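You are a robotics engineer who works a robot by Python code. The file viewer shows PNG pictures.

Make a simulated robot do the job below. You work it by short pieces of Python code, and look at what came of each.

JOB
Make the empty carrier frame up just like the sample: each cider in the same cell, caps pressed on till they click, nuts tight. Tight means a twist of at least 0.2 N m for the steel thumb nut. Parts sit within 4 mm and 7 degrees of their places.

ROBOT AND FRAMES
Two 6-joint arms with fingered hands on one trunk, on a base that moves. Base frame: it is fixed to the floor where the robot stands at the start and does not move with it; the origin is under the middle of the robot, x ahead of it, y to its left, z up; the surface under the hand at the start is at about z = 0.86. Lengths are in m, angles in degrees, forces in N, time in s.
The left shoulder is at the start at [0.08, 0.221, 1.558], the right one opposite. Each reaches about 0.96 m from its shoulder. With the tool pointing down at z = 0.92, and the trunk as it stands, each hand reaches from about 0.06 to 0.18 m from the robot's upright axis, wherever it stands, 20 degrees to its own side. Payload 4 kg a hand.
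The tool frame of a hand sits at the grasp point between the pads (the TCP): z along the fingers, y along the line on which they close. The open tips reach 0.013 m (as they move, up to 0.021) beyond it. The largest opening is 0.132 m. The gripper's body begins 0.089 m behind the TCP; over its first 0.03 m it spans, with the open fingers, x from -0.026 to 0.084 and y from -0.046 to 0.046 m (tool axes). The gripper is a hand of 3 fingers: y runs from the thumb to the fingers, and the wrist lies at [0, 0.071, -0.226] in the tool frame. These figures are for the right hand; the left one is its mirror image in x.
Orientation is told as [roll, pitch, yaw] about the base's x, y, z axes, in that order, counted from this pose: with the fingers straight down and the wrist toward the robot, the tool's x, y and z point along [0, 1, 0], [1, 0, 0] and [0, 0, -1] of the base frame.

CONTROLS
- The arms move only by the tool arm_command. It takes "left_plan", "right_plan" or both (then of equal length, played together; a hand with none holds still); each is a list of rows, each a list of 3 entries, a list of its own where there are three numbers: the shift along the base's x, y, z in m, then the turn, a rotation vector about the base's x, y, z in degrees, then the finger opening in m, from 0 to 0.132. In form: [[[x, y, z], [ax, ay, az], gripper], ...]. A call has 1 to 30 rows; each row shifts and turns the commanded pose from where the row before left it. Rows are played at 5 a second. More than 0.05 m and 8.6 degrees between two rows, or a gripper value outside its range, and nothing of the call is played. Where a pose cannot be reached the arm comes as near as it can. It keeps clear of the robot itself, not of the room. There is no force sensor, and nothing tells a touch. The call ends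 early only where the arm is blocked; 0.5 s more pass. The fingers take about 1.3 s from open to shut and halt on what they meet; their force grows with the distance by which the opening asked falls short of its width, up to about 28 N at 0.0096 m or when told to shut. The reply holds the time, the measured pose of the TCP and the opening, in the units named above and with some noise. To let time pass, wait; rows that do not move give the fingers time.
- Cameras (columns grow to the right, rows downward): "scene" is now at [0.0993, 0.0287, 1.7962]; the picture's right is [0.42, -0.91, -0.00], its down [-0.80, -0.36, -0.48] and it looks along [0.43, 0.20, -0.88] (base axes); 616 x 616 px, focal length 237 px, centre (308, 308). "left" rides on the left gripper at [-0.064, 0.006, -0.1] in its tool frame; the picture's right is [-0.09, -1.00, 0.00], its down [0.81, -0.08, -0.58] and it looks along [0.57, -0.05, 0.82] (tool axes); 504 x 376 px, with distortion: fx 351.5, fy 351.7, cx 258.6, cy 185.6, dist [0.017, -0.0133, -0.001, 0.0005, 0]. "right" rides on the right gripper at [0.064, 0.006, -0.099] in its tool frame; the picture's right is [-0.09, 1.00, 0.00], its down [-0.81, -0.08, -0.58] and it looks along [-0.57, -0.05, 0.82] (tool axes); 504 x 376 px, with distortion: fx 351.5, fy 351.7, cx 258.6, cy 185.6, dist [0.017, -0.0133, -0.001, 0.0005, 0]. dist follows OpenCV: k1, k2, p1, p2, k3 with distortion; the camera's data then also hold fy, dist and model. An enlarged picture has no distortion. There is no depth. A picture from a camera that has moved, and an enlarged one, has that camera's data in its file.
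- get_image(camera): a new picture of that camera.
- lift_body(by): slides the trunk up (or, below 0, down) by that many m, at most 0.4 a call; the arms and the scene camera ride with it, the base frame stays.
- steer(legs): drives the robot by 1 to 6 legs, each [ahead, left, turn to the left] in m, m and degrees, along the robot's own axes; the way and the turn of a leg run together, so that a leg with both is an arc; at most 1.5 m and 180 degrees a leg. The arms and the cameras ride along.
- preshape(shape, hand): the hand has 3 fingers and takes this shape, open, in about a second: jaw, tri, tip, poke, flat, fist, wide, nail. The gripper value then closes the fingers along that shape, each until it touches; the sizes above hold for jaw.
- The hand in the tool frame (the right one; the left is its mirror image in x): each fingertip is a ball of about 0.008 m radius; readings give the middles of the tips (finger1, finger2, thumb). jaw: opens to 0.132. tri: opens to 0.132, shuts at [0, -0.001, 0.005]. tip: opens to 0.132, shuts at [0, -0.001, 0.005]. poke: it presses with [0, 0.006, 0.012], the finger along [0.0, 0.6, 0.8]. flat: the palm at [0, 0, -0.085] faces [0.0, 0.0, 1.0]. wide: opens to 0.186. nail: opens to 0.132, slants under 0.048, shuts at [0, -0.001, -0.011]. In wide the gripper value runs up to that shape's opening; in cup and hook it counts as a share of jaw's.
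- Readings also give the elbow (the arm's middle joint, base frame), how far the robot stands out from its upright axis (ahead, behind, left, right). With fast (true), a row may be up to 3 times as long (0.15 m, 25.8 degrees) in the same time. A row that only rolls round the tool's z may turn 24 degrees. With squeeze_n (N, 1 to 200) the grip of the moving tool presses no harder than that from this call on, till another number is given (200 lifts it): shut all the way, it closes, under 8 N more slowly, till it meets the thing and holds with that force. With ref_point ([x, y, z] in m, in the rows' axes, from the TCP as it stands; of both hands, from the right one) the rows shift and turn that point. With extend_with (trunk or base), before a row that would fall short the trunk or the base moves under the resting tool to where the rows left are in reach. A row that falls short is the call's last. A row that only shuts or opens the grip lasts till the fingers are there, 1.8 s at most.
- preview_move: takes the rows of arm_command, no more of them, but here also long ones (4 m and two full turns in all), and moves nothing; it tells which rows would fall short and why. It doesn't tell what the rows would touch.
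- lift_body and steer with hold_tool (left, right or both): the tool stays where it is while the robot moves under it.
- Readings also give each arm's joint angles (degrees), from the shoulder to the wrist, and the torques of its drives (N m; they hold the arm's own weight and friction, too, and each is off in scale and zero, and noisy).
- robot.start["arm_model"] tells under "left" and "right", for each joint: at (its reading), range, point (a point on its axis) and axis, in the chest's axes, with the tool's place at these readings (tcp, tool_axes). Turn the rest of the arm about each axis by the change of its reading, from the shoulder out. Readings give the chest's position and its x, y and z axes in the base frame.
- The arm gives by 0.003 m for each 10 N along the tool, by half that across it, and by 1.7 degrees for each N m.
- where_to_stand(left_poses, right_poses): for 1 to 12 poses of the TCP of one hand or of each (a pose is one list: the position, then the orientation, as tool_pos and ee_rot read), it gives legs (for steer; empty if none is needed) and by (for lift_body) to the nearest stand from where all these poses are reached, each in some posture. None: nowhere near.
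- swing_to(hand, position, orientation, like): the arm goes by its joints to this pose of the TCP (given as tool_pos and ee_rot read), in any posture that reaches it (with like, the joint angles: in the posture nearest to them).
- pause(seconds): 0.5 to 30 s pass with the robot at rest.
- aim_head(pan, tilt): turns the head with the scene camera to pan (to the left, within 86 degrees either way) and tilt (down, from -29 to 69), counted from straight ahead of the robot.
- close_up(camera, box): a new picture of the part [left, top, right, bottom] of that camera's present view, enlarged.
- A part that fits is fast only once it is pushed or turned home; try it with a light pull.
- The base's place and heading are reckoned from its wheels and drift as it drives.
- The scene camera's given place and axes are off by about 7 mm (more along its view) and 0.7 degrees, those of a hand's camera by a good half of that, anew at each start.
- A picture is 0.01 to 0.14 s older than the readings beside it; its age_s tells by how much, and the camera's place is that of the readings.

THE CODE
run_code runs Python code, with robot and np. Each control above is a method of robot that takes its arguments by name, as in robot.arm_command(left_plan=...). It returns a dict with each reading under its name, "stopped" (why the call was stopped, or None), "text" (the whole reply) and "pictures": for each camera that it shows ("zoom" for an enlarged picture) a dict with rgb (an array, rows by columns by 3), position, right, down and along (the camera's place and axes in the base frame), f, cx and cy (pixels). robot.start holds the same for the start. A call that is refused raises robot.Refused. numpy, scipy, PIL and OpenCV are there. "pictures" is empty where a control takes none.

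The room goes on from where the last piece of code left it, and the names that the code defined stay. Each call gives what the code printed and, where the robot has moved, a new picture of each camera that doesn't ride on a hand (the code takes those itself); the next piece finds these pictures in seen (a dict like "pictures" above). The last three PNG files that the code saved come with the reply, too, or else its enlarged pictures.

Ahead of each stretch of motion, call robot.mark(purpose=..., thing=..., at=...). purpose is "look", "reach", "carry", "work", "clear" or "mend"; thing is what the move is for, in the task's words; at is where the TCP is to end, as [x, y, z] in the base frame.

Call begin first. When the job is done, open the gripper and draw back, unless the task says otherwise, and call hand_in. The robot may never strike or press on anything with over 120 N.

Request:
begin()

```text
The code runs in /workdir/runs/start0.
clock: 0.0
left_tool_pos: [0.5999, 0.2208, 0.9421]
left_ee_rot: [-0.1, 0.1, -0.1]
left_grip_width: 0.1319
left_shape: jaw
left_fingertips: [[-0.0118, 0.0751, 0.0047], [0.0121, 0.0737, 0.0052], [-0.0001, -0.0749, 0.0048]]
left_joint angles: [0.0, 38.8, 0.0, 37.1, 0.0, -115.8, 0.0]
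left_joint torques: [-0.16, 15.32, -0.2, 5.5, -0.03, -0.41, -0.03]
left_elbow: [0.3432, 0.2207, 1.2897]
right_tool_pos: [0.5995, -0.2209, 0.9426]
right_ee_rot: [0.0, 0.0, -0.1]
right_grip_width: 0.1322
right_shape: jaw
right_fingertips: [[0.0119, 0.0733, 0.0047], [-0.0122, 0.074, 0.0055], [-0.0005, -0.0752, 0.0041]]
right_joint angles: [0.0, 38.7, 0.0, 37.3, 0.0, -115.9, 0.0]
right_joint torques: [-2.91, 13.47, -0.42, 6.99, -0.33, -1.21, -0.09]
right_elbow: [0.3442, -0.2196, 1.2921]
trunk travel left (down, up): [-0.811, 0.029]
robot x, y, heading: [0.0021, 0.0006, -0.1]
stands out: [0.726, 0.29, 0.293, 0.292]
chest position: [0.0058, -0.0013, 1.5583]
chest axes: [[1.0, 0.0, -0.0036], [0.0, 1.0, 0.0], [0.0036, 0.0, 1.0]]
head pan, tilt: [24.5, 61.2]
at 0 s; pictures: scene
```

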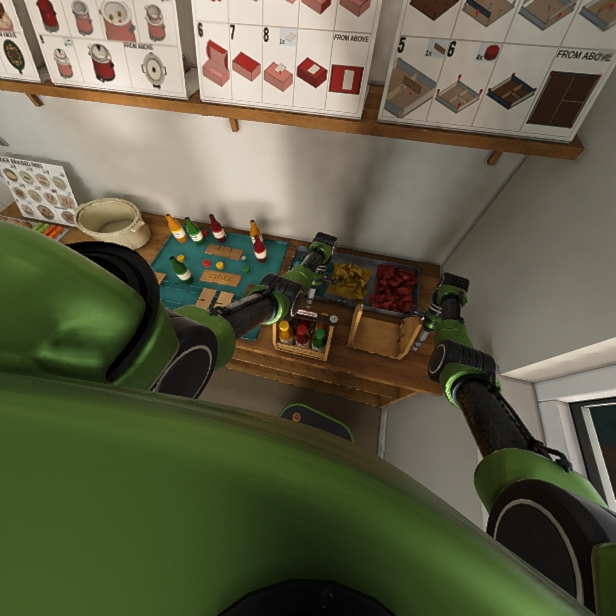

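```python
import json
from PIL import Image
print(robot.start.keys())
print({k:v for k,v in robot.start['pictures']['scene'].items() if k!='rgb'})
print(robot.start['arm_model'])
r=robot.close_up(camera='scene',box=[130,190,310,370]); Image.fromarray(r['pictures']['zoom']['rgb']).save('a.png'); print(r['pictures']['zoom']['rgb'].shape)
r=robot.close_up(camera='scene',box=[260,230,440,410]); Image.fromarray(r['pictures']['zoom']['rgb']).save('b.png')
print(r['text'])
```

```text
dict_keys(['stopped', 'text', 'clock', 'left_tool_pos', 'left_ee_rot', 'left_grip_width', 'left_shape', 'left_fingertips', 'left_joint angles', 'left_joint torques', 'left_elbow', 'right_tool_pos', 'right_ee_rot', 'right_grip_width', 'right_shape', 'right_fingertips', 'right_joint angles', 'right_joint torques', 'right_elbow', 'trunk travel left (down, up)', 'robot x, y, heading', 'stands out', 'chest position', 'chest axes', 'head pan, tilt', 'pictures', 'arm_model'])
{'position': array([0.0993, 0.0287, 1.7962]), 'right': array([ 0.4154, -0.9096, -0.0015]), 'down': array([-0.7992, -0.3642, -0.4782]), 'along': array([ 0.4345,  0.1998, -0.8782]), 'f': 236.8, 'cx': 308.0, 'cy': 308.0, 'age_s': 0.04}
{'left': {'at': [0.0, 38.8, 0.0, 37.13, 0.0, -115.79, 0.0], 'range': [[-107.0, 107.0], [-66.0, 124.0], [0.0, 0.0], [2.0, 147.0], [-164.0, 164.0], [-115.0, 115.0], [-172.0, 172.0]], 'point': [[0.074, 0.2208, 0.104], [0.0744, 0.2208, 0.0004], [0.1452, 0.2208, -0.087], [0.3399, 0.2208, -0.2671], [0.4371, 0.2208, -0.3302], [0.6628, 0.2208, -0.3859], [0.6182, 0.2208, -0.4398]], 'axis': [[-0.0036, 0.0, 1.0], [0.0, -1.0, 0.0], [0.0, 0.0, 0.0], [0.0, -1.0, 0.0], [-0.9708, -0.0001, 0.2397], [0.0001, -1.0, 0.0001], [0.6382, 0.0001, 0.7699]], 'slides': [False, False, False, False, False, False, False], 'tcp': [0.5935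, 0.2208, -0.612], 'tool_axes': [[-0.0001, 1.0, 0.0], [1.0, 0.0001, 0.006], [0.006, 0.0, -1.0]]}, 'right': {'at': [0.0, 38.74, 0.0, 37.34, 0.0, -115.94, 0.0], 'range': [[-107.0, 107.0], [-66.0, 124.0], [0.0, 0.0], [2.0, 147.0], [-164.0, 164.0], [-115.0, 115.0], [-172.0, 172.0]], 'point': [[0.074, -0.2209, 0.104], [0.0744, -0.2209, 0.0004], [0.1451, -0.2209, -0.0871], [0.3397, -0.2209, -0.2674], [0.437, -0.2209, -0.3302], [0.6629, -0.2209, -0.3853], [0.6182, -0.2209, -0.4392]], 'axis': [[0.0036, 0.0, -1.0], [0.0, -1.0, 0.0], [0.0, 0.0, 0.0], [0.0, -1.0, 0.0], [0.9715, 0.0, -0.2371], [0.0, -1.0, 0.0001], [-0.6382, 0.0, -0.7699]], 'slides': [False, False, False, False, False, False, False], 'tcp': [0.5935, -0.2209, -0.6114], 'tool_axes': [[0.0, 1.0, 0.0], [1.0, 0.0, 0.0059], [0.0059, 0.0, -1.0]]}}
(616, 616, 3)
3.42 times; it has an f, cx and cy of its own
at 0 s; pictures: a.png, b.png
```

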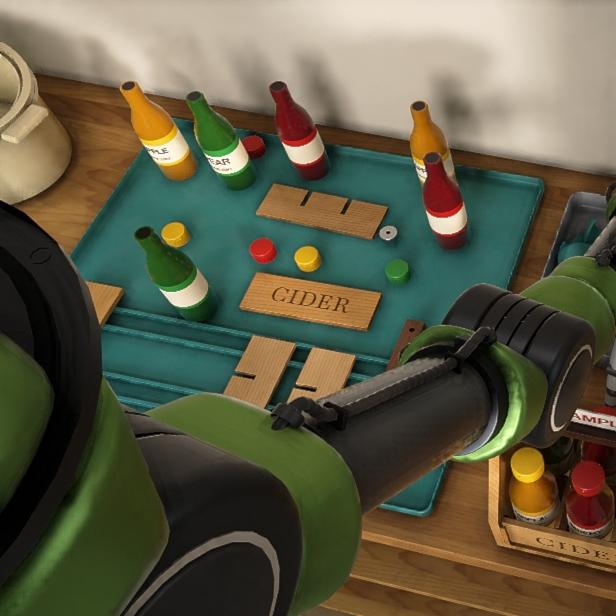

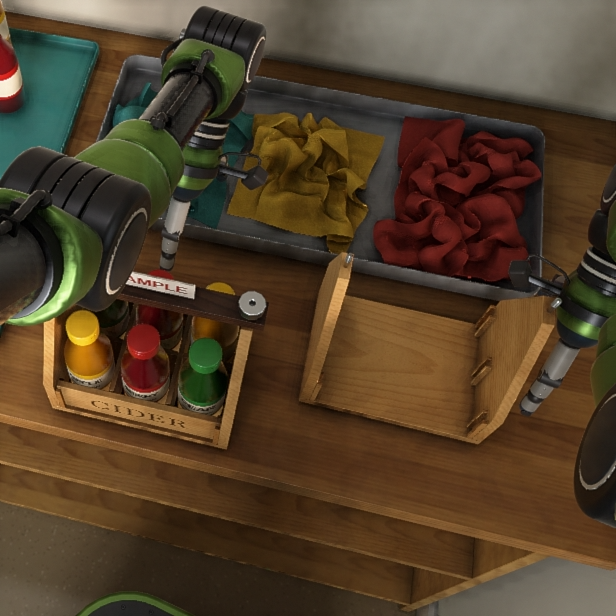

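```python
import cv2, pickle
PICS={}
def cu(cam,box,name):
    r=robot.close_up(camera=cam,box=box); p=r['pictures']['zoom']; PICS[name]=p; Image.fromarray(p['rgb']).save(name+'.png'); return p
def gi(cam,name):
    r=robot.get_image(camera=cam); p=r['pictures'][cam]; PICS[name]=p; Image.fromarray(p['rgb']).save(name+'.png'); return p
p=gi('left','L0'); print({k:v for k,v in p.items() if k!='rgb'})
p=gi('right','R0'); print({k:v for k,v in p.items() if k!='rgb'})
p=cu('scene',[255,280,355,380],'s_sample')
```

```text
{'position': array([0.6063, 0.1577, 1.0418]), 'right': array([-9.958e-01, -9.160e-02,  3.000e-04]), 'down': array([-0.0749,  0.8155,  0.574 ]), 'along': array([-0.0528,  0.5716, -0.8188]), 'f': 351.5, 'cx': 258.6, 'cy': 185.6, 'fy': 351.7, 'dist': array([ 0.017 , -0.0133, -0.001 ,  0.0005,  0.    ]), 'model': 'radial', 'age_s': 0.053}
{'position': array([ 0.6066, -0.1553,  1.0422]), 'right': array([ 0.9957, -0.0924, -0.0016]), 'down': array([-0.0745, -0.8142,  0.5757]), 'along': array([-0.0545, -0.5731, -0.8177]), 'f': 351.5, 'cx': 258.6, 'cy': 185.6, 'fy': 351.7, 'dist': array([ 0.017 , -0.0133, -0.001 ,  0.0005,  0.    ]), 'model': 'radial', 'age_s': 0.044}
at 0 s; pictures: L0.png, R0.png, s_sample.png
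```

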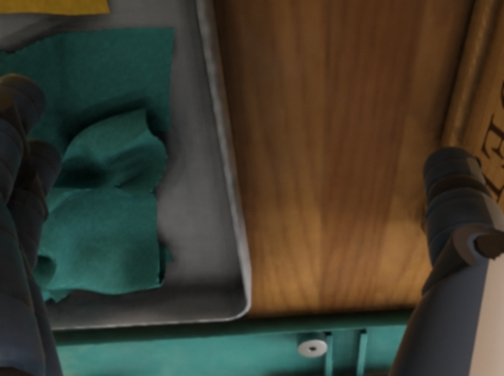

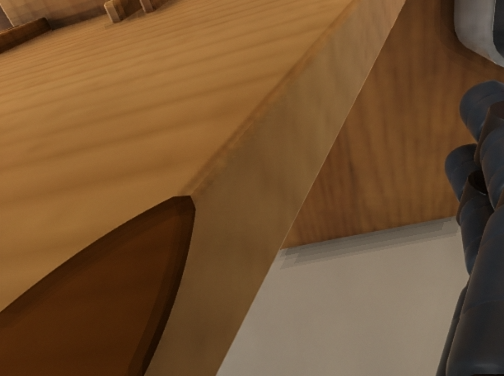

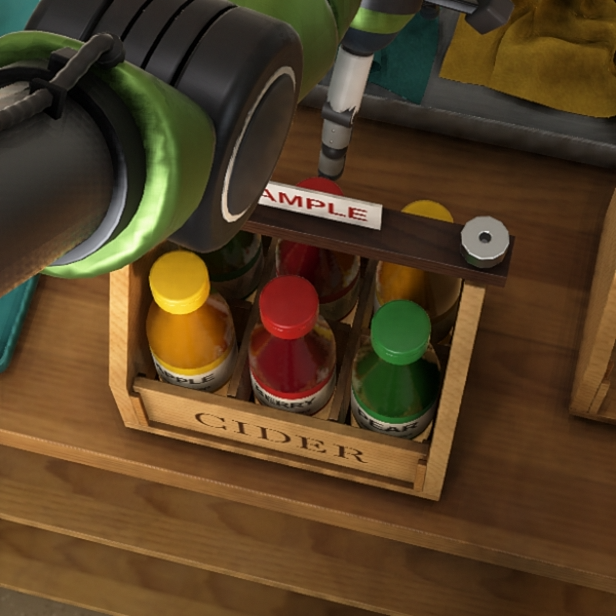

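```python
p=cu('scene',[335,275,438,378],'s_frame')
p=cu('scene',[150,200,253,303],'s_tray1')
p=cu('scene',[185,230,288,333],'s_tray2')
```

```text
at 0 s; pictures: s_frame.png, s_tray1.png, s_tray2.png
```

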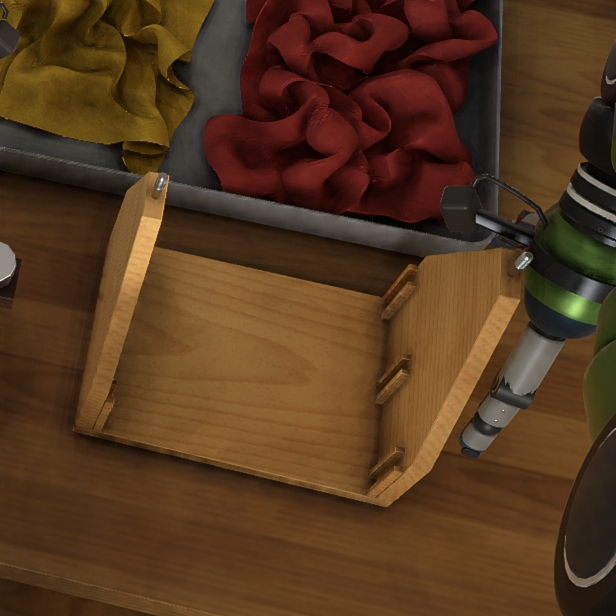

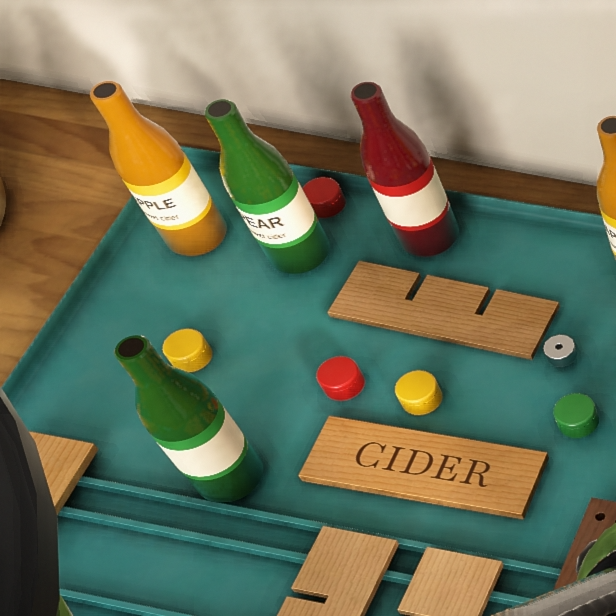

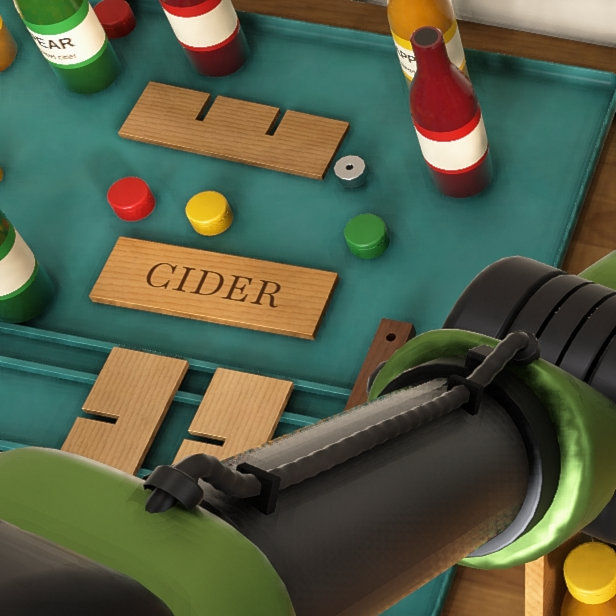

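```python
def ray(p,u,v):
    if isinstance(p,str): p=PICS[p]
    if 'dist' in p and p['dist'] is not None:
        K=np.array([[p['f'],0,p['cx']],[0,p.get('fy',p['f']),p['cy']],[0,0,1]])
        x,y=cv2.undistortPoints(np.array([[[u,v]]],float),K,np.array(p['dist'])).ravel()
    else:
        x=(u-p['cx'])/p['f']; y=(v-p['cy'])/p.get('fy',p['f'])
    d=np.array(p['along'])+x*np.array(p['right'])+y*np.array(p['down'])
    return np.array(p['position']),d/np.linalg.norm(d)
def onz(p,u,v,z):
    o,d=ray(p,u,v); return o+d*(z-o[2])/d[2]
def proj(p,X):
    if isinstance(p,str): p=PICS[p]
    X=np.atleast_2d(X)-np.array(p['position'])
    c=np.stack([X@p['right'],X@p['down'],X@p['along']],1)
    x=c[:,0]/c[:,2]; y=c[:,1]/c[:,2]
    if 'dist' in p and p['dist'] is not None:
        k1,k2,p1,p2,k3=p['dist']; r2=x*x+y*y; s=1+k1*r2+k2*r2*r2+k3*r2**3
        x,y=x*s+2*p1*x*y+p2*(r2+2*x*x), y*s+p1*(r2+2*y*y)+2*p2*x*y
    return np.stack([p['f']*x+p['cx'],p.get('fy',p['f'])*y+p['cy']],1).squeeze()
def tri(obs):
    A=np.zeros((3,3));b=np.zeros(3);R=[]
    for p,u,v in obs:
        o,d=ray(p,u,v); M=np.eye(3)-np.outer(d,d); A+=M;b+=M@o;R.append((o,M))
    X=np.linalg.solve(A,b); return X,[round(float(np.linalg.norm(M@(X-o))),4) for o,M in R]
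np.set_printoptions(precision=4,suppress=True,linewidth=150)
print({k:v for k,v in PICS['s_frame'].items() if k!='rgb'})
for n,(u,v) in dict(FL=(75,431),FR=(386,506),BL=(150,246),BRi=(385,297)).items(): print(n,onz('s_frame',u,v,0.865))
for n,(u,v) in dict(FL=(124,426),FR=(439,499)).items(): print('sample',n,onz('s_sample',u,v,0.86))
for n,(u,v) in dict(c1=(329,417),c2=(547,452),c3=(523,516),c4=(300,478),d1=(361,262),d2=(558,302),d3=(534,354),d4=(329,314),ycap=(187,345),rcap=(340,373),y2=(418,387),g=(576,410),nut=(559,347),b1=(195,228),b2=(298,245),b3=(428,230),b4=(228,475)).items(): print(n,onz('s_tray1',u,v,0.87))
```

```text
{'position': array([0.0993, 0.0287, 1.7962]), 'right': array([ 0.4154, -0.9096, -0.0015]), 'down': array([-0.7992, -0.3642, -0.4782]), 'along': array([ 0.4345,  0.1998, -0.8782]), 'f': 1416.1, 'cx': -161.5, 'cy': 197.4, 'age_s': 0.04}
FL [0.4612 0.0168 0.865 ]
FR [ 0.4981 -0.1904  0.865 ]
BL [0.6179 0.0154 0.865 ]
BRi [ 0.649  -0.1518  0.865 ]
sample FL [0.3311 0.2847 0.86  ]
sample FR [0.3726 0.0744 0.86  ]
c1 [0.5426 0.786  0.87  ]
c2 [0.5864 0.6048 0.87  ]
c3 [0.5259 0.5887 0.87  ]
c4 [0.483  0.7703 0.87  ]
d1 [0.6935 0.8628 0.87  ]
d2 [0.7257 0.6814 0.87  ]
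d3 [0.6683 0.6692 0.87  ]
d4 [0.6331 0.8524 0.87  ]
ycap [0.5554 0.9408 0.87  ]
rcap [0.5841 0.8053 0.87  ]
y2 [0.5987 0.7376 0.87  ]
g [0.6324 0.6059 0.87  ]
nut [0.6835 0.6541 0.87  ]
b1 [0.6658 1.0212 0.87  ]
b2 [0.6871 0.9253 0.87  ]
b3 [0.7496 0.8312 0.87  ]
b4 [0.4616 0.8244 0.87  ]
at 0 s; pictures: none, as the robot has not moved
```

```python
p=cu('scene',[0,0,308,308],'s_ul')
p=cu('scene',[308,0,616,308],'s_ur')
p=cu('scene',[200,300,460,560],'s_low')
```

```text
at 0 s; pictures: s_ul.png, s_ur.png, s_low.png
```

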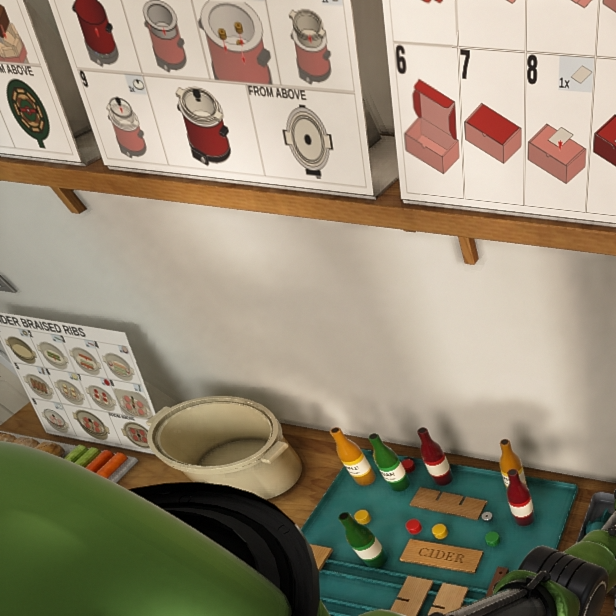

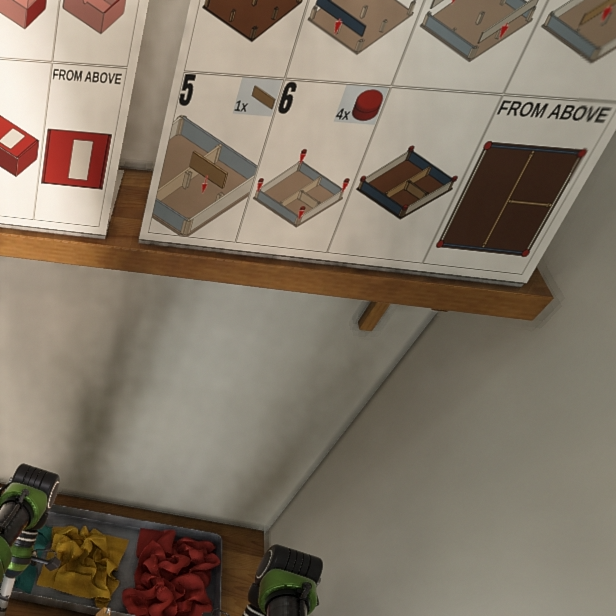

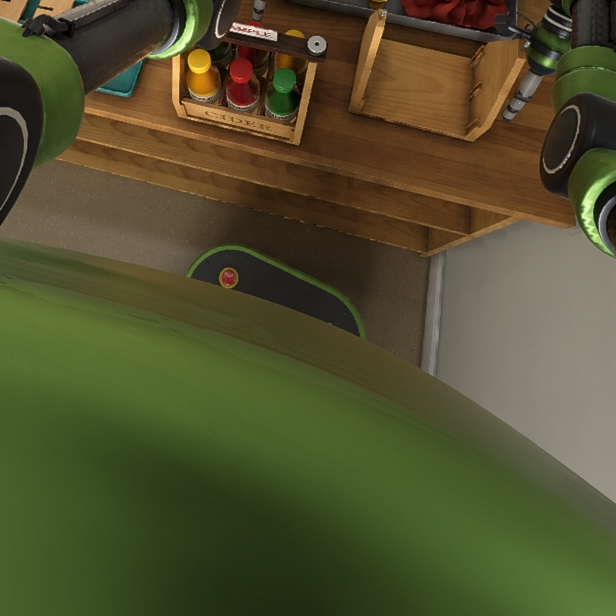

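```python
from scipy.spatial.transform import Rotation as Rot
from scipy.optimize import least_squares
a=onz('s_low',80,113,0.86); b=onz('s_low',570,226,0.86); print('front edge',a,b, np.degrees(np.arctan2(b[0]-a[0],a[1]-b[1])))
a2=onz('s_ul',30,403,0.86); b2=onz('s_ur',265,528,0.86); print('back edge',a2,b2, np.degrees(np.arctan2(b2[0]-a2[0],a2[1]-b2[1])))
print('floor/wall',onz('s_low',428,258,0),onz('s_low',423,370,0))
for z in (1.3,1.4,1.5): print(z,'shelf front',onz('s_ul',0,166,z),onz('s_ur',553,297,z),'bracket',onz('s_ur',365,330,z-0.1))
AM=robot.start['arm_model']
R0=np.array([[0,1,0],[1,0,0],[0,0,-1.]]).T  # columns: tool axes in base
def rpy2R(rpy): return Rot.from_euler('xyz',rpy,degrees=True).as_matrix()@R0
def R2rpy(R): return Rot.from_matrix(R@R0.T).as_euler('xyz',degrees=True)
def fk(h,q,full=False):
    m=AM[h]; R=np.eye(3); t=np.zeros(3); pts=[]
    for i in range(7):
        ax=np.array(m['axis'][i]); p=np.array(m['point'][i]); pts.append(R@p+t)
        if i==2: continue
        Ri=Rot.from_rotvec(ax/np.linalg.norm(ax)*np.radians(q[i]-m['at'][i])).as_matrix()
        t=R@(p-Ri@p)+t; R=R@Ri
    P=R@np.array(m['tcp'])+t; RR=R@np.array(m['tool_axes']).T
    return (P,RR,np.array(pts)) if full else (P,RR)
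for h in('left','right'):
    print(fk(h,AM[h]['at']))
    print(fk(h,[0,0,0,0,0,0,0],True))
```

```text
front edge [0.2658 0.4431 0.86  ] [ 0.4294 -0.365   0.86  ] 11.44736880664602
back edge [0.4956 2.1369 0.86  ] [ 1.0654 -0.2574  0.86  ] 13.385987501287794
floor/wall [ 0.4668 -0.3603  0.    ] [ 0.1881 -0.4273  0.    ]
1.3 shelf front [0.868  2.0622 1.3   ] [ 1.396  -0.5201  1.3   ] bracket [ 1.3483 -0.2553  1.2   ]
1.4 shelf front [0.7131 1.6524 1.4   ] [ 1.1347 -0.4095  1.4   ] bracket [ 1.1388 -0.2076  1.3   ]
1.5 shelf front [0.5582 1.2426 1.5   ] [ 0.8734 -0.2989  1.5   ] bracket [ 0.9293 -0.16    1.4   ]
(array([ 0.5935,  0.2208, -0.612 ]), array([[-0.0001,  1.    ,  0.006 ],
       [ 1.    ,  0.0001,  0.    ],
       [ 0.    ,  0.006 , -1.    ]]))
(array([ 0.1687,  0.2209, -0.9345]), array([[-0.0002,  0.7638,  0.6455],
       [ 1.    ,  0.    ,  0.0002],
       [ 0.0001,  0.6455, -0.7638]]), array([[ 0.074 ,  0.2208,  0.104 ],
       [ 0.0744,  0.2208,  0.0004],
       [ 0.0748,  0.2208, -0.1121],
       [ 0.1137,  0.2208, -0.3744],
       [ 0.0761,  0.2208, -0.4841],
       [ 0.077 ,  0.2208, -0.7165],
       [ 0.0773,  0.2208, -0.7865]]))
(array([ 0.5935, -0.2209, -0.6114]), array([[ 0.    ,  1.    ,  0.0059],
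       [ 1.    ,  0.    ,  0.    ],
       [ 0.    ,  0.0059, -1.    ]]))
(array([ 0.1687, -0.2209, -0.9346]), array([[-0.0002,  0.7638,  0.6454],
       [ 1.    ,  0.0001,  0.0001],
       [ 0.0001,  0.6454, -0.7638]]), array([[ 0.074 , -0.2209,  0.104 ],
       [ 0.0744, -0.2209,  0.0004],
       [ 0.0748, -0.2209, -0.1121],
       [ 0.1137, -0.2209, -0.3745],
       [ 0.0762, -0.2209, -0.4841],
       [ 0.0771, -0.2209, -0.7166],
       [ 0.0773, -0.2209, -0.7866]]))
at 0 s; pictures: none, as the robot has not moved
```

```python
import time
TH=np.radians(11.5)
RT=Rot.from_euler('z',TH).as_matrix()   # table axes in base
def T2B(p): return RT@np.array(p,float)
def B2T(p): return RT.T@np.array(p,float)
for n,(u,v) in dict(b5=(432,178),b6=(450,237),rcap2=(254,146),h=(413,330),cd1=(258,372),cd2=(320,385),rail2=(123,288),trayBR=(545,178),trayFR=(432,515)).items():
    PICS['a']=PICS.get('a') or cu('scene',[130,190,310,370],'a'); print(n,B2T(onz('a',u,v,0.87)))
for z in (0.15,0.3): print('base',[onz('s_low',u,v,z)[:2] for u,v in((190,270),(235,247),(300,270),(350,305),(364,335))])
# analytic IK in chest frame (zero-pose geometry)
GEO={}
for h in('left','right'):
    P,R,pts=fk(h,[0]*7,True)
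    m=AM[h]; ax=[]
    Rr=np.eye(3)
    for i in range(7):
        a=np.array(m['axis'][i]); ax.append(Rr@a)
        if i==2: continue
        Rr=Rr@Rot.from_rotvec(a/np.linalg.norm(a)*np.radians(-m['at'][i])).as_matrix()
    GEO[h]=dict(P=P,R=R,pts=pts,ax=np.array(ax),w_tool=R.T@(pts[5]-P)); print(h,np.round(ax,3).tolist(),GEO[h]['w_tool'])
def ik(h,P,R):
    g=GEO[h]; pts=g['pts']; W=P+R@g['w_tool']; S=pts[1]
    s1=np.sign(g['ax'][0][2]); d=W-S
    a1=np.arctan2(d[1],d[0]); r=np.hypot(d[0],d[1]); z=d[2]
    e=pts[3]-pts[1]; f=pts[5]-pts[3]; L1=np.hypot(e[0],e[2]); L2=np.hypot(f[0],f[2])
    ae=np.arctan2(e[0],-e[2]); af=np.arctan2(f[0],-f[2]); D=np.hypot(r,z)
    c=(D*D-L1*L1-L2*L2)/(2*L1*L2)
    if abs(c)>1: return []
    b=np.arccos(c); q4=b+ae-af
    q2=np.arctan2(r,-z)-np.arctan2(L2*np.sin(b),L1+L2*np.cos(b))-ae
    R4=Rot.from_euler('z',a1).as_matrix()@Rot.from_euler('y',-(q2+q4)).as_matrix()
    M=R4.T@R@g['R'].T
    A,B,C=Rot.from_matrix(M).as_euler('ZYZ')
    s5=np.sign(g['ax'][4][2]); s7=np.sign(g['ax'][6][2]); out=[]
    wr=lambda x:(x+180)%360-180
    for (A_,B_,C_) in((A,B,C),(A+np.pi,-B,C+np.pi)):
        q=np.array([s1*np.degrees(a1),np.degrees(q2),0,np.degrees(q4),wr(s5*np.degrees(A_)),-np.degrees(B_),wr(s7*np.degrees(C_))])
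        out.append(q)
    return out
def margin(h,q):
    rg=np.array(AM[h]['range']); m=np.minimum(q-rg[:,0],rg[:,1]-q); m[2]=999; return m.min()
for h in('left','right'):
    q=np.array([20,50,0,60,40,-70,80.]); P,R=fk(h,q); print(ik(h,P,R))
```

```text
b5 [0.9174 0.4776 0.87  ]
b6 [0.8129 0.4138 0.87  ]
rcap2 [0.9188 0.7732 0.87  ]
h [0.6458 0.4114 0.87  ]
cd1 [0.5359 0.5898 0.87  ]
cd2 [0.5358 0.5015 0.87  ]
rail2 [0.6211 0.8349 0.87  ]
trayBR [0.9563 0.3085 0.87  ]
trayFR [0.3964 0.298  0.87  ]
base [array([0.1417, 0.2453]), array([0.2439, 0.1602]), array([ 0.2645, -0.0235]), array([ 0.2412, -0.1744]), array([ 0.1916, -0.2303])]
base [array([0.1378, 0.2256]), array([0.2307, 0.1482]), array([ 0.2494, -0.0188]), array([ 0.2283, -0.1559]), array([ 0.1832, -0.2067])]
left [[-0.004, 0.0, 1.0], [0.0, -1.0, 0.0], [0.0, 0.0, 0.0], [0.0, -1.0, 0.0], [-0.003, -0.0, 1.0], [0.0, -1.0, -0.0], [-0.004, -0.0, 1.0]] [-0.      0.0707 -0.2257]
right [[0.004, 0.0, -1.0], [0.0, -1.0, 0.0], [0.0, 0.0, 0.0], [0.0, -1.0, 0.0], [0.004, 0.0, -1.0], [0.0, -1.0, 0.0], [0.004, 0.0, -1.0]] [ 0.      0.0707 -0.2257]
[array([ 19.9863,  49.9967,   0.    ,  59.996 ,  40.3151, -69.8495,  79.8193]), array([  19.9863,   49.9967,    0.    ,   59.996 , -139.6849,   69.8495, -100.1807])]
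[array([ 19.9894,  49.9851,   0.    ,  60.0018,  40.3128, -69.861 ,  79.8191]), array([  19.9894,   49.9851,    0.    ,   60.0018, -139.6872,   69.861 , -100.1809])]
at 0 s; pictures: a.png
```

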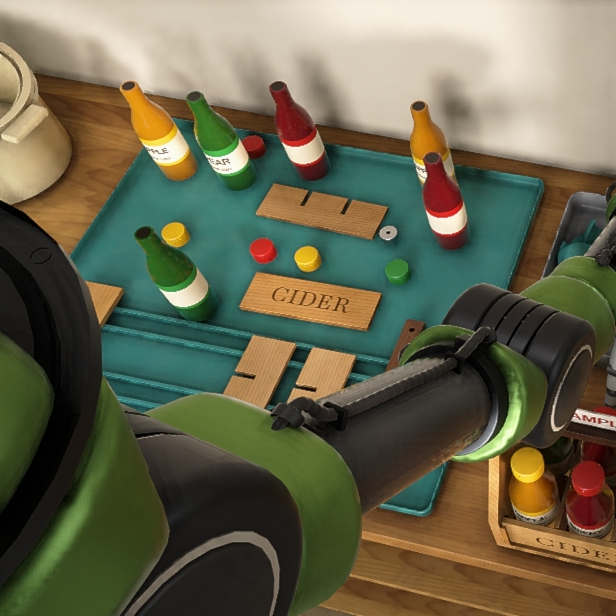

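```python
CH0=Rot.from_euler('y',0.0036).as_matrix()
def ikT(h,stand,P,R):
    # stand=(u0,v0,head_rel_deg,chest_z); P,R in table axes
    Rc=Rot.from_euler('z',stand[2],degrees=True).as_matrix()@CH0
    c=np.array([stand[0],stand[1],0])+Rc@np.array([0.0037,-0.002,0]); c[2]=stand[3]
    return ik(h,Rc.T@(np.array(P)-c),Rc.T@R)
def yawmap(h,stand,P,tilt=None):
    s=''
    for y in range(0,360,10):
        R=rpy2R([0,0,y]); sol=ikT(h,stand,P,R); 
        ch='.'
        if sol:
            m=[margin(h,q) for q in sol]; i=int(np.argmax(m))
            if m[i]>3: ch='a' if sol[i][5]<0 else 'b'
            elif m[i]>0: ch='-'
        s+=ch
        if y%90==80: s+='|'
    return s
OB=dict(longdiv=(0.82,0.615,0.87),rail1=(0.66,0.565,0.87),rail2=(0.53,0.865,0.885),cd1=(0.535,0.59,0.885),cd2=(0.535,0.50,0.885),handle=(0.55,0.41,0.885),nut1=(0.80,0.505,0.875),nut2=(0.58,0.33,0.875),
 b1=(0.856,0.868,1.0),b2=(0.858,0.77,1.0),b3=(0.9,0.665,1.0),b4=(0.617,0.716,1.0),b5=(0.917,0.478,1.0),b6=(0.813,0.414,1.0),rcap2=(0.919,0.773,0.87),ycap=(0.732,0.811,0.87),
 frailF=(0.465,-0.18,0.92),frailB=(0.595,-0.18,0.92),fcellBR=(0.56,-0.24,1.0),fcellFL=(0.5,-0.12,1.0),fnutR=(0.53,-0.28,1.07),fnutL=(0.53,-0.08,1.07))
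for stand in [(0.08,0.30,0,1.36),(0.08,0.30,0,1.46)]:
    print(stand)
    for n,P in OB.items(): print(f'{n:8s} L',yawmap('left',stand,P),' R',yawmap('right',stand,P))
```

```text
(0.08, 0.3, 0, 1.36)
longdiv  L .........|.aaaaaaaa|-.aaaaaaa|a........|  R .........|.........|.........|.........|
rail1    L .........|aaaaaaaaa|..aaaaaaa|aa.......|  R .........|........a|aaaa.-aaa|aa.......|
rail2    L .........|....aaaaa|aaaa..aaa|aaaaa-...|  R .........|.........|.........|.........|
cd1      L .........|..aaaaaaa|a.-aaaaaa|a........|  R .........|...aaaaaa|aaaaa..aa|aaaaaaaaa|
cd2      L .........|.aaaaaaa.|.aaaaaaa-|.........|  R .........|...-aaaaa|aaaa-.aaa|aaaaaaa..|
handle   L ........-|aaaaaaa..|aaaaaaa-.|.........|  R .........|....aaaaa|aaaa.-aaa|aaaaa....|
nut1     L .......aa|aaaaaaaa-|.aaaaaaaa|aaa......|  R .........|.........|.........|.........|
nut2     L .......aa|aaaaaa..a|aaaaaaa-.|.........|  R .........|...aaaaaa|aaa.-aaaa|aaaa.....|
b1       L .........|.........|.........|.........|  R .........|.........|.........|.........|
b2       L .........|......aaa|aa.aaaaa.|.........|  R .........|.........|.........|.........|
b3       L .........|......aaa|a.aaaa...|.........|  R .........|.........|.........|.........|
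b4       L .........|....-aaaa|aa..aaaaa|a........|  R .........|.........|.........|.........|
b5       L .........|.....aaa-|.aaa.....|.........|  R .........|.........|.........|.........|
b6       L .....--aa|aaaaaaaa.|-aaaaaaaa|a--......|  R .........|......aaa|aa-.aaaaa|a........|
rcap2    L .........|.........|.........|.........|  R .........|.........|.........|.........|
ycap     L .........|.aaaaaaaa|aa-.aaaaa|aaaaa....|  R .........|.........|.........|.........|
frailF   L .........|.........|.........|.........|  R ......-aa|aaaa-.-aa|aaaa-....|.........|
frailB   L .........|.........|.........|.........|  R ......-aa|aaaaa-.-a|aaaaaa-..|.........|
fcellBR  L .........|.........|.........|.........|  R .......-a|aaaa-..aa|aaaa.....|.........|
fcellFL  L .....aaaa|aa-.aaaaa|aa.......|.........|  R .........|-aaaa-..a|aaa-.....|.........|
fnutR    L .........|.........|.........|.........|  R ........-|aaaa..-aa|aa.......|.........|
fnutL    L ...aaaaaa|aaa..aaaa|aaaa.....|.........|  R .........|....--...|-........|.........|
(0.08, 0.3, 0, 1.46)
longdiv  L .........|......aaa|a.aaaa...|.........|  R .........|.........|.........|.........|
rail1    L ......-aa|aaaaaaaaa|..aaaaaaa|aaaa-....|  R .........|.........|.........|.........|
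rail2    L .........|.-aaaaaaa|aaaa.-aaa|aaaaaaaa.|  R .........|.........|.........|.........|
cd1      L .........|aaaaaaaaa|a.aaaaaaa|aaa......|  R .........|.......aa|aaaaa.-aa|aaaaa....|
cd2      L .......-a|aaaaaaaa-|.aaaaaaaa|a-.......|  R aaa.....a|aaaaaaaaa|aaaaa.aaa|aaaaaaaaa|
handle   L ......-aa|aaaaaaa..|aaaaaaaaa|-........|  R .........|.-aaaaaaa|aaaa.aaaa|aaaaaaa-.|
nut1     L .........|..aaaaaaa|.aaaaaaa.|.........|  R .........|.........|.........|.........|
nut2     L ....-aaaa|aaaaaa-.a|aaaaaaaaa|-........|  R .........|-aaaaaaaa|aaa.aaaaa|aaaaaa-..|
b1       L .........|.........|.........|.........|  R .........|.........|.........|.........|
b2       L .........|.........|aa.aa....|.........|  R .........|.........|.........|.........|
b3       L .........|.........|.........|.........|  R .........|.........|.........|.........|
b4       L .........|..-aaaaaa|aa..aaaaa|aaa......|  R .........|.........|.........|.........|
b5       L .........|.........|.........|.........|  R .........|.........|.........|.........|
b6       L .......aa|aaaaaaaa.|-aaaaaaaa|a........|  R .........|........a|aa-.aaa..|.........|
rcap2    L .........|.........|.........|.........|  R .........|.........|.........|.........|
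ycap     L .........|.....aaaa|aaa.aaaaa|a........|  R .........|.........|.........|.........|
frailF   L .........|.........|.........|.........|  R ....-aaaa|aaaaa.aaa|aaaaaa-..|.........|
frailB   L .........|.........|.........|.........|  R ....-aaaa|aaaaaa.aa|aaaaaaaa-|.........|
fcellBR  L .........|.........|.........|.........|  R .....-aaa|aaaaa.-aa|aaaaaa...|.........|
fcellFL  L .......aa|aaa.aaaa.|.........|.........|  R .......-a|aaaaa-.-a|aaaaa-...|.........|
fnutR    L .........|.........|.........|.........|  R ......aaa|aaaa..aaa|aaaa.....|.........|
fnutL    L ....aaaaa|aaa.-aaaa|aaa......|.........|  R .........|-aaaaa..a|aaaaa....|.........|
at 0 s; pictures: none, as the robot has not moved
```

```python
from scipy.spatial.transform import Slerp
ST=dict(robot.start); LOG=[]
CMD={}
def meas(h,r=None):
    r=r or ST
    return B2T(r[h+'_tool_pos']), RT.T@rpy2R(r[h+'_ee_rot'])
def sync(h):
    P,R=meas(h); CMD[h]=[P,R,CMD[h][2] if h in CMD else 0.132]
for h in('left','right'): sync(h)
def chestT():
    return B2T(ST['chest position']), RT.T@np.array(ST['chest axes']).T
def standT(u0,v0,hd,z):
    Rc=Rot.from_euler('z',hd,degrees=True).as_matrix()@CH0
    c=np.array([u0,v0,0])+Rc@np.array([0.0037,-0.002,0]); c[2]=z; return c,Rc
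def ikc(h,P,R,ch=None,near=None):
    c,Rc=ch or chestT(); s=ik(h,Rc.T@(np.array(P)-c),Rc.T@R)
    if not s: return None
    if near is not None: return min(s,key=lambda q:np.abs(q-near).sum())
    return max(s,key=lambda q:margin(h,q))
def fkc(h,q,ch=None):
    c,Rc=ch or chestT(); P,R,pts=fk(h,q,True); return Rc@P+c,Rc@R,pts@Rc.T+c
# obstacles: name:(lo,hi) in table axes
OBS=dict(table=([0.345,-0.45,0.80],[1.0,2.5,0.86]),wall=([0.985,-1,0],[1.2,3,2.5]),side=([-1,-0.6,0],[1.2,-0.445,2.5]),shelf=([0.78,-0.42,1.44],[1.0,2.5,1.9]),
 sample=([0.375,-0.005,0.86],[0.525,0.22,1.085]),fwL=([0.45,-0.09,0.86],[0.6,-0.072,1.07]),fwR=([0.45,-0.29,0.86],[0.6,-0.272,1.07]),
 pot=([0.7,1.0,0.86],[0.98,1.35,1.0]),gtray=([0.62,-0.29,0.86],[0.92,0.27,0.92]))
for n in('b1','b2','b3','b4','b5','b6'):
    u,v,_=OB[n]; OBS[n]=([u-.028,v-.028,0.86],[u+.028,v+.028,1.03])
def body(h,q,grip=0.05,ch=None):
    P,R,pts=fkc(h,q,ch); S=[]
    for a,b,r in((pts[1],pts[3],0.06),(pts[3],pts[5],0.052)):
        for t in np.linspace(0,1,9): S.append((*(a+(b-a)*t),r))
    sx=1 if h=='right' else -1
    loc=[(0,0.071,-0.226,0.055),(0,0.04,-0.19,0.045),(0,0.015,-0.155,0.045),(0,0,-0.12,0.046),(sx*0.064,0.006,-0.105,0.022),(sx*0.04,0.006,-0.115,0.02)]
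    g=grip/2+0.008
    for t in np.linspace(0,1,6):
        y=g*(1-t)+0.03*t+0.018*np.sin(np.pi*t); z=0.005-0.094*t; r=0.008+0.005*t
        loc+= [(0.012,y,z,r),(-0.012,y,z,r),(0,-y,z,r)]
    for x,y,z,r in loc: S.append((*(P+R@np.array([x,y,z])),r))
    return np.array(S)
def clear(S,skip=()):
    best=(9,None,None)
    for n,(lo,hi) in OBS.items():
        if n in skip: continue
        d=np.linalg.norm(np.maximum(np.maximum(np.array(lo)-S[:,:3],S[:,:3]-np.array(hi)),0),axis=1)-S[:,3]
        i=int(d.argmin())
        if d[i]<best[0]: best=(round(float(d[i]),3),n,i)
    return best
def rv(R): return Rot.from_matrix(R).as_rotvec(degrees=True)
def rot(v): return Rot.from_rotvec(v,degrees=True).as_matrix()
def torows(h,poses):
    P,R,g=CMD[h]; rows=[]
    for P2,R2,g2 in poses:
        rows.append([[float(x) for x in RT@(np.array(P2)-P)],[float(x) for x in RT@rv(R2@R.T)],float(g2)]); P,R=np.array(P2),R2
    return rows
def resample(dense,vmax=0.045,wmax=8.0,n=None,ease=True):
    # dense: list of (P,R,g) from the current pose on; gives evenly timed poses with soft start and stop
    c=[0]
    for a,b in zip(dense[:-1],dense[1:]): c.append(c[-1]+max(np.linalg.norm(b[0]-a[0])/vmax,np.linalg.norm(rv(b[1]@a[1].T))/wmax,1e-6))
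    c=np.array(c); L=c[-1]
    def prof(n):
        w=np.ones(n)
        if ease and n>=3: w[0]=w[-1]=0.5
        return w
    if n is None:
        n=1
        while L/prof(n).sum()>1: n+=1
    s=np.cumsum(prof(n)); s=s/s[-1]*L
    Ps=np.array([d[0] for d in dense]); gs=np.array([d[2] for d in dense]); sl=Slerp(c,Rot.from_matrix(np.array([d[1] for d in dense])))
    s=np.clip(s,0,L)
    return [(np.array([np.interp(x,c,Ps[:,k]) for k in range(3)]),sl(x).as_matrix(),float(np.interp(x,c,gs))) for x in s]
def lin(a,b,n=20):
    w=rv(b[1]@a[1].T)
    return [(np.array(a[0])+(np.array(b[0])-np.array(a[0]))*t,rot(w*t)@a[1],a[2]+(b[2]-a[2])*t) for t in np.linspace(0,1,n+1)]
def jlin(h,qa,qb,ga,gb,n=40,ch=None):
    return [(*fkc(h,qa+(qb-qa)*t,ch)[:2],ga+(gb-ga)*t) for t in np.linspace(0,1,n+1)]
def audit(h,poses,skip=(),ch=None,q0=None,verbose=False):
    q=np.array(ST[h+'_joint angles']) if q0 is None else q0; wm=(999,0); wc=((9,None,None),0); dq=0
    for i,(P,R,g) in enumerate(poses):
        q2=ikc(h,P,R,ch,near=q)
        if q2 is None: print(h,'row',i,'out of reach'); return None
        dq=max(dq,np.abs(q2-q).max()); q=q2; m=margin(h,q); c=clear(body(h,q,g,ch),skip)
        if verbose: print(i,P,np.round(q),c)
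        if m<wm[0]: wm=(round(m,1),i)
        if c[0]<wc[0][0]: wc=(c,i)
    print(h,len(poses),'rows; joint margin',wm,'max dq',round(dq,1),'clear',wc,'q end',np.round(q)); return q
def upd(r):
    for k,v in r.items():
        if k not in('pictures',): ST[k]=v
    LOG.append({k:v for k,v in r.items() if k!='pictures'})
    if r.get('stopped'): print('STOPPED:',r['stopped'])
def show(h):
    P,R=meas(h); print(h,'P',P,'rpy',np.round(R2rpy(R),1),'err mm',np.round((P-CMD[h][0])*1000,1),'rot',np.round(rv(R@CMD[h][1].T),1),'grip',ST[h+'_grip_width'],'q',ST[h+'_joint angles'],'tq',ST[h+'_joint torques'])
def play(left=None,right=None,quiet=False,**kw):
    plans={h:list(p) for h,p in(('left',left),('right',right)) if p}
    n=max(len(p) for p in plans.values())
    for p in plans.values(): p+= [p[-1]]*(n-len(p))
    for i in range(0,n,30):
        args={h+'_plan':torows(h,p[i:i+30]) for h,p in plans.items()}
        r=robot.arm_command(**args,**kw); upd(r)
        for h,p in plans.items(): CMD[h]=list(p[i:i+30][-1])
        if r.get('stopped'): print(r['text']); break
    if not quiet:
        for h in plans: show(h)
    return r
def mark(purpose,thing,P): robot.mark(purpose=purpose,thing=thing,at=[float(x) for x in T2B(P)])
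M=standT(0.09,0.20,0,1.558)
plans={}
for h,tgt,yaw in(('left',(0.56,0.58,1.27),175),('right',(0.55,0.02,1.30),200)):
    P,R,g=CMD[h]; piv=P+np.array([0,0,0.1]); dR=rot(RT.T@np.array([0,-26,0]))
    a=(piv+np.array([0.01,0,0.13])+dR@(P-piv),dR@R,0.11)
    d=lin((P,R,g),a); qa=ikc(h,a[0],a[1]); qb=ikc(h,tgt,rpy2R([0,0,yaw]),M); print(qa,qb)
    d+=jlin(h,qa,qb,0.11,0.075)[1:]
    plans[h]=resample(d,n=30); audit(h,plans[h],verbose=True)
```

```text
[   0.3779   26.7467    0.       82.255    -0.0857 -123.0992   -0.5648] [  27.4833   19.4046    0.      130.9654   22.208  -113.0425  163.1974]
0 [0.639  0.0956 0.9608] [   0.   36.    0.   46.   -0. -118.   -0.] (0.031, 'sample', 32)
1 [0.6531 0.0933 0.9983] [   0.   31.    0.   61.   -0. -122.   -0.] (0.044, 'sample', 32)
2 [0.6673 0.0909 1.0358] [   0.   29.    0.   72.   -0. -123.   -0.] (0.058, 'sample', 32)
3 [0.6815 0.0886 1.0733] [   0.   27.    0.   80.   -0. -123.   -1.] (0.071, 'sample', 35)
4 [0.6901 0.1    1.0895] [   1.   27.    0.   84.    1. -123.    4.] (0.08, 'sample', 35)
5 [0.6957 0.1162 1.0992] [   2.   26.    0.   86.    1. -122.   10.] (0.087, 'sample', 35)
6 [0.6995 0.1325 1.109 ] [   3.   26.    0.   87.    2. -122.   17.] (0.093, 'sample', 35)
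7 [0.7017 0.1489 1.1188] [   4.   26.    0.   89.    3. -122.   23.] (0.099, 'sample', 32)
8 [0.7022 0.1651 1.1285] [   5.   25.    0.   91.    4. -121.   29.] (0.102, 'sample', 8)
9 [0.7012 0.181  1.138 ] [   6.   25.    0.   93.    5. -121.   36.] (0.102, 'sample', 8)
10 [0.6985 0.1963 1.1473] [   7.   25.    0.   95.    6. -120.   42.] (0.101, 'sample', 8)
11 [0.6945 0.2111 1.1562] [   8.   25.    0.   97.    7. -120.   48.] (0.101, 'sample', 8)
12 [0.689  0.225  1.1648] [   9.   24.    0.   99.    8. -120.   55.] (0.101, 'sample', 8)
13 [0.6824 0.2381 1.1729] [  11.   24.    0.  101.    9. -119.   61.] (0.1, 'sample', 8)
14 [0.6747 0.2499 1.1807] [  12.   24.    0.  102.    9. -119.   67.] (0.1, 'sample', 8)
15 [0.6661 0.2607 1.188 ] [  13.   23.    0.  104.   10. -118.   74.] (0.1, 'sample', 8)
16 [0.6567 0.2702 1.1949] [  14.   23.    0.  106.   11. -118.   80.] (0.1, 'sample', 8)
17 [0.6468 0.2784 1.2014] [  15.   23.    0.  108.   12. -118.   87.] (0.1, 'sample', 8)
18 [0.6365 0.2852 1.2075] [  16.   23.    0.  110.   13. -117.   93.] (0.1, 'sample', 8)
19 [0.6259 0.2905 1.2133] [  17.   22.    0.  112.   14. -117.  100.] (0.1, 'sample', 8)
20 [0.6153 0.2945 1.219 ] [  18.   22.    0.  114.   15. -116.  106.] (0.1, 'sample', 8)
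21 [0.6047 0.2971 1.2244] [  19.   22.    0.  116.   16. -116.  113.] (0.101, 'sample', 8)
22 [0.5944 0.2983 1.2298] [  20.   21.    0.  118.   16. -115.  119.] (0.101, 'sample', 8)
23 [0.5844 0.2982 1.2353] [  21.   21.    0.  120.   17. -115.  126.] (0.102, 'sample', 8)
24 [0.575  0.2968 1.2409] [  22.   21.    0.  122.   18. -115.  133.] (0.102, 'sample', 8)
25 [0.566  0.2944 1.2467] [  24.   20.    0.  124.   19. -114.  139.] (0.103, 'sample', 8)
26 [0.5578 0.2909 1.2529] [  25.   20.    0.  126.   20. -114.  146.] (0.104, 'sample', 8)
27 [0.5502 0.2865 1.2596] [  26.   20.    0.  128.   21. -113.  153.] (0.105, 'sample', 8)
28 [0.5434 0.2813 1.2669] [  27.   20.    0.  130.   22. -113.  160.] (0.106, 'sample', 8)
29 [0.5402 0.2785 1.2707] [  27.   19.    0.  131.   22. -113.  163.] (0.107, 'sample', 8)
left 30 rows; joint margin (np.float64(-8.2), 3) max dq 15.4 clear ((0.031, 'sample', 32), 0) q end [  27.   19.    0.  131.   22. -113.  163.]
[  -0.3373   26.6407    0.       82.5063    0.1709 -123.1381    0.5064] [  -3.3929   19.716     0.      140.0772   12.2925 -120.0114  173.3878]
0 [ 0.5501 -0.3371  0.9602] [  -0.   36.    0.   46.    0. -118.    0.] (-0.022, 'fwR', 22)
1 [ 0.5634 -0.3393  0.9954] [  -0.   31.    0.   60.    0. -122.    0.] (0.008, 'fwR', 22)
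2 [ 0.5767 -0.3415  1.0307] [  -0.   29.    0.   71.    0. -123.    0.] (0.026, 'fwR', 35)
3 [ 0.59   -0.3437  1.0659] [  -0.   27.    0.   79.    0. -123.    0.] (0.029, 'fwR', 32)
4 [ 0.5976 -0.349   1.089 ] [  -0.   26.    0.   84.    0. -123.    4.] (0.033, 'fwR', 29)
5 [ 0.5988 -0.3569  1.1012] [  -1.   26.    0.   86.    1. -123.   11.] (0.036, 'fwR', 29)
6 [ 0.5985 -0.3643  1.1136] [  -1.   26.    0.   88.    1. -123.   18.] (0.037, 'side', 25)
7 [ 0.5967 -0.371   1.1261] [  -1.   26.    0.   90.    2. -123.   24.] (0.027, 'side', 25)
8 [ 0.5935 -0.377   1.1384] [  -1.   25.    0.   93.    2. -123.   31.] (0.018, 'side', 25)
9 [ 0.5889 -0.3822  1.1505] [  -1.   25.    0.   95.    3. -122.   38.] (0.01, 'side', 25)
10 [ 0.5831 -0.3865  1.1624] [  -1.   25.    0.   97.    3. -122.   45.] (0.004, 'side', 25)
11 [ 0.5761 -0.3897  1.1737] [  -1.   25.    0.  100.    4. -122.   52.] (-0.001, 'side', 25)
12 [ 0.5682 -0.3918  1.1846] [  -1.   24.    0.  102.    4. -122.   59.] (-0.004, 'side', 25)
13 [ 0.5594 -0.3929  1.1949] [  -1.   24.    0.  104.    5. -122.   65.] (-0.005, 'side', 25)
14 [ 0.5499 -0.3927  1.2045] [  -2.   24.    0.  106.    5. -122.   72.] (-0.004, 'side', 25)
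15 [ 0.5399 -0.3913  1.2136] [  -2.   23.    0.  109.    6. -122.   79.] (-0.002, 'side', 25)
16 [ 0.5295 -0.3887  1.2219] [  -2.   23.    0.  111.    6. -121.   86.] (0.002, 'side', 24)
17 [ 0.5189 -0.3849  1.2297] [  -2.   23.    0.  113.    7. -121.   93.] (0.005, 'side', 24)
18 [ 0.5082 -0.3799  1.2369] [  -2.   23.    0.  116.    7. -121.  100.] (0.011, 'side', 24)
19 [ 0.4977 -0.3736  1.2435] [  -2.   22.    0.  118.    8. -121.  107.] (0.018, 'side', 24)
20 [ 0.4873 -0.3662  1.2497] [  -2.   22.    0.  120.    8. -121.  114.] (0.026, 'side', 24)
21 [ 0.4772 -0.3577  1.2556] [  -2.   22.    0.  123.    9. -121.  121.] (0.036, 'side', 24)
22 [ 0.4676 -0.3481  1.2612] [  -3.   22.    0.  125.    9. -121.  128.] (0.048, 'side', 24)
23 [ 0.4584 -0.3377  1.2668] [  -3.   21.    0.  127.   10. -120.  135.] (0.061, 'side', 24)
24 [ 0.4499 -0.3263  1.2723] [  -3.   21.    0.  130.   10. -120.  142.] (0.075, 'side', 24)
25 [ 0.4419 -0.3143  1.278 ] [  -3.   21.    0.  132.   11. -120.  149.] (0.077, 'side', 22)
26 [ 0.4345 -0.3016  1.2839] [  -3.   20.    0.  134.   11. -120.  156.] (0.08, 'side', 22)
27 [ 0.4278 -0.2884  1.2903] [  -3.   20.    0.  137.   12. -120.  163.] (0.084, 'side', 22)
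28 [ 0.4215 -0.2748  1.2971] [  -3.   20.    0.  139.   12. -120.  170.] (0.088, 'side', 22)
29 [ 0.4186 -0.2679  1.3008] [  -3.   20.    0.  140.   12. -120.  173.] (0.091, 'side', 22)
right 30 rows; joint margin (np.float64(-8.4), 3) max dq 14.6 clear ((-0.022, 'fwR', 22), 0) q end [  -3.   20.    0.  140.   12. -120.  173.]
at 0 s; pictures: none, as the robot has not moved
```

```python
from scipy.optimize import minimize
def torso_clear(S,ch):
    c,Rc=ch; X=(S[9:,:3]-c)@Rc; lo=np.array([-0.12,-0.15,-0.7]); hi=np.array([0.13,0.15,0.3])
    return (np.linalg.norm(np.maximum(np.maximum(lo-X,X-hi),0),axis=1)-S[9:,3]).min()
def armarm(SL,SR):
    d=np.linalg.norm(SL[:24,None,:3]-SR[None,:,:3],axis=2)-SL[:24,None,3]-SR[None,:,3]
    d2=np.linalg.norm(SL[:,None,:3]-SR[None,:24,:3],axis=2)-SL[:,None,3]-SR[None,:24,3]
    return min(d.min(),d2.min())
def pose4(P,R): T=np.eye(4); T[:3,:3]=R; T[:3,3]=P; return T
def search_handover(ch,qL0,qR1,GL,GR,seeds=30,seed=0,x0=None,extra=None):
    # GL,GR: 4x4 grasp poses in board frame
    rng=np.random.default_rng(seed); res=[]
    def ev(x):
        B=pose4(x[:3],Rot.from_rotvec(x[3:]).as_matrix()); out=[]; pen=0
        for h,G,qn in(('left',GL,qL0),('right',GR,qR1)):
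            T=B@G; q=ikc(h,T[:3,3],T[:3,:3],ch)
            if q is None: return 5000+1000*np.linalg.norm(T[:3,3]-ch[0]),None
            S=body(h,q,0.06,ch); m=margin(h,q); c=clear(S)[0]; t=torso_clear(S,ch)
            pen+=20*max(0,12-m)+8000*max(0,0.045-c)+8000*max(0,0.04-t)+np.linalg.norm((q-qn)*[1.5,1.5,0,1.2,1,1,1]); out.append((q,S,m,c,t))
        aa=armarm(out[0][1],out[1][1]); pen+=8000*max(0,0.03-aa)
        if extra: pen+=extra(B)
        return pen,(B,out,aa)
    cands=[]
    for k in range(1500):
        x=np.r_[rng.uniform([0.5,ch[0][1]-0.15,1.08],[0.75,ch[0][1]+0.25,1.3]),Rot.random(random_state=rng.integers(1e9)).as_rotvec()]; cands.append((ev(x)[0],x))
    cands.sort(key=lambda t:t[0])
    for f,x in ([(0,x0)] if x0 is not None else [])+cands[:seeds]:
        sc=np.array([.1,.1,.1,.5,.5,.5])
        r=minimize(lambda y:ev(x+y*sc)[0],np.zeros(6),method='Nelder-Mead',options=dict(maxfev=350,initial_simplex=np.vstack([np.zeros(6),np.eye(6)*0.4]))); res.append((r.fun,x+r.x*sc))
    res.sort(key=lambda t:t[0])
    for f,x in res[:3]:
        _,(B,out,aa)=ev(x); print(round(f),'pos',B[:3,3],'L',np.round(B[:3,0],2),'W',np.round(B[:3,1],2),'N',np.round(B[:3,2],2),'aa',round(aa,3))
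        for o in out: print('    ',np.round(o[0]),round(o[2]),o[3],round(o[4],3))
    return ev(res[0][1])[1][0],res[0][1]
# board frame: x=length (text direction), y=W to the top edge, z=N
def GLf(a,thumb_top=True): 
    y=np.array([0,-1.,0]) if thumb_top else np.array([0,1.,0]); z=np.array([0,0,-1.]); return pose4([a,0,0],np.c_[np.cross(y,z),y,z])
def GRf(a,w,fingers_on_N=True):
    y=np.array([0,0,1.]) if fingers_on_N else np.array([0,0,-1.]); z=np.array([0,-1.,0]); return pose4([a,w,0],np.c_[np.cross(y,z),y,z])
M=standT(0.09,0.20,0,1.46)
qL0=ikc('left',(0.66,0.61,0.95),rpy2R([0,0,180]),M); qR1=ikc('right',(0.53,-0.18,0.98),rpy2R([0,0,180]),M); print(qL0,qR1, clear(body('right',qR1,0.02,M),('fwL','fwR')))
t=time.time()
for fn in(True,False):
    print('fingers on N',fn); search_handover(M,qL0,qR1,GLf(-0.045),GRf(0.005,0.02,fn),seeds=6)
print(time.time()-t)
```

```text
[ 24.3617  13.7188   0.      94.4717  16.406  -71.1326 155.5279] [ 28.2744  -4.3925   0.     121.5379  18.1266 -80.7632 154.7279] (0.076, 'sample', 13)
fingers on N True
309 pos [0.7625 0.2872 1.3291] L [ 0.94  0.06 -0.33] W [ 0.11 -0.99  0.13] N [-0.32 -0.16 -0.94] aa 0.035
     [-12.  16.   0.  83. -31.  58.  91.] 57 0.074 0.04
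     [ -5.  41.   0.  70. 115. -68. 125.] 47 0.045 0.172
315 pos [0.7225 0.3545 1.2468] L [ 0.98 -0.04 -0.2 ] W [ 0.08 -0.84  0.54] N [-0.18 -0.55 -0.82] aa 0.035
     [-15.  17.   0.  66.  -4.  85.  77.] 30 0.046 0.04
     [-13.  38.   0.  80.  88. -72. 129.] 43 0.045 0.15
332 pos [0.6889 0.3799 1.1802] L [-0.94 -0.28 -0.21] W [ 0.21 -0.93  0.31] N [-0.28  0.24  0.93] aa 0.035
     [  11.   31.    0.  104.   59. -103.  121.] 12 0.087 0.151
     [ -19.   38.    0.   80.   32. -103.  -80.] 12 0.045 0.141
fingers on N False
197 pos [0.6034 0.1447 1.3443] L [-1.    0.04 -0.09] W [-0.09 -0.64  0.76] N [-0.03  0.77  0.64] aa 0.039
     [ -7.  37.   0. 108.  86. -87. 139.] 28 0.052 0.151
     [   6.   36.    0.  122.   89. -100.  153.] 15 0.046 0.168
198 pos [0.6459 0.251  1.3024] L [-0.99 -0.14  0.08] W [ 0.16 -0.71  0.69] N [-0.04  0.69  0.72] aa 0.04
     [  5.  36.   0. 103.  84. -93. 143.] 22 0.057 0.165
     [ -6.  38.   0. 100.  90. -94. 143.] 21 0.045 0.159
207 pos [0.6265 0.2917 1.2746] L [-0.88 -0.45 -0.14] W [ 0.3  -0.76  0.58] N [-0.36  0.47  0.8 ] aa 0.04
     [  8.  26.   0. 125.  64. -92. 145.] 22 0.097 0.121
     [ -10.   38.    0.   88.  105. -102.  120.] 13 0.045 0.154
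23.24851965904236
at 0 s; pictures: none, as the robot has not moved
```

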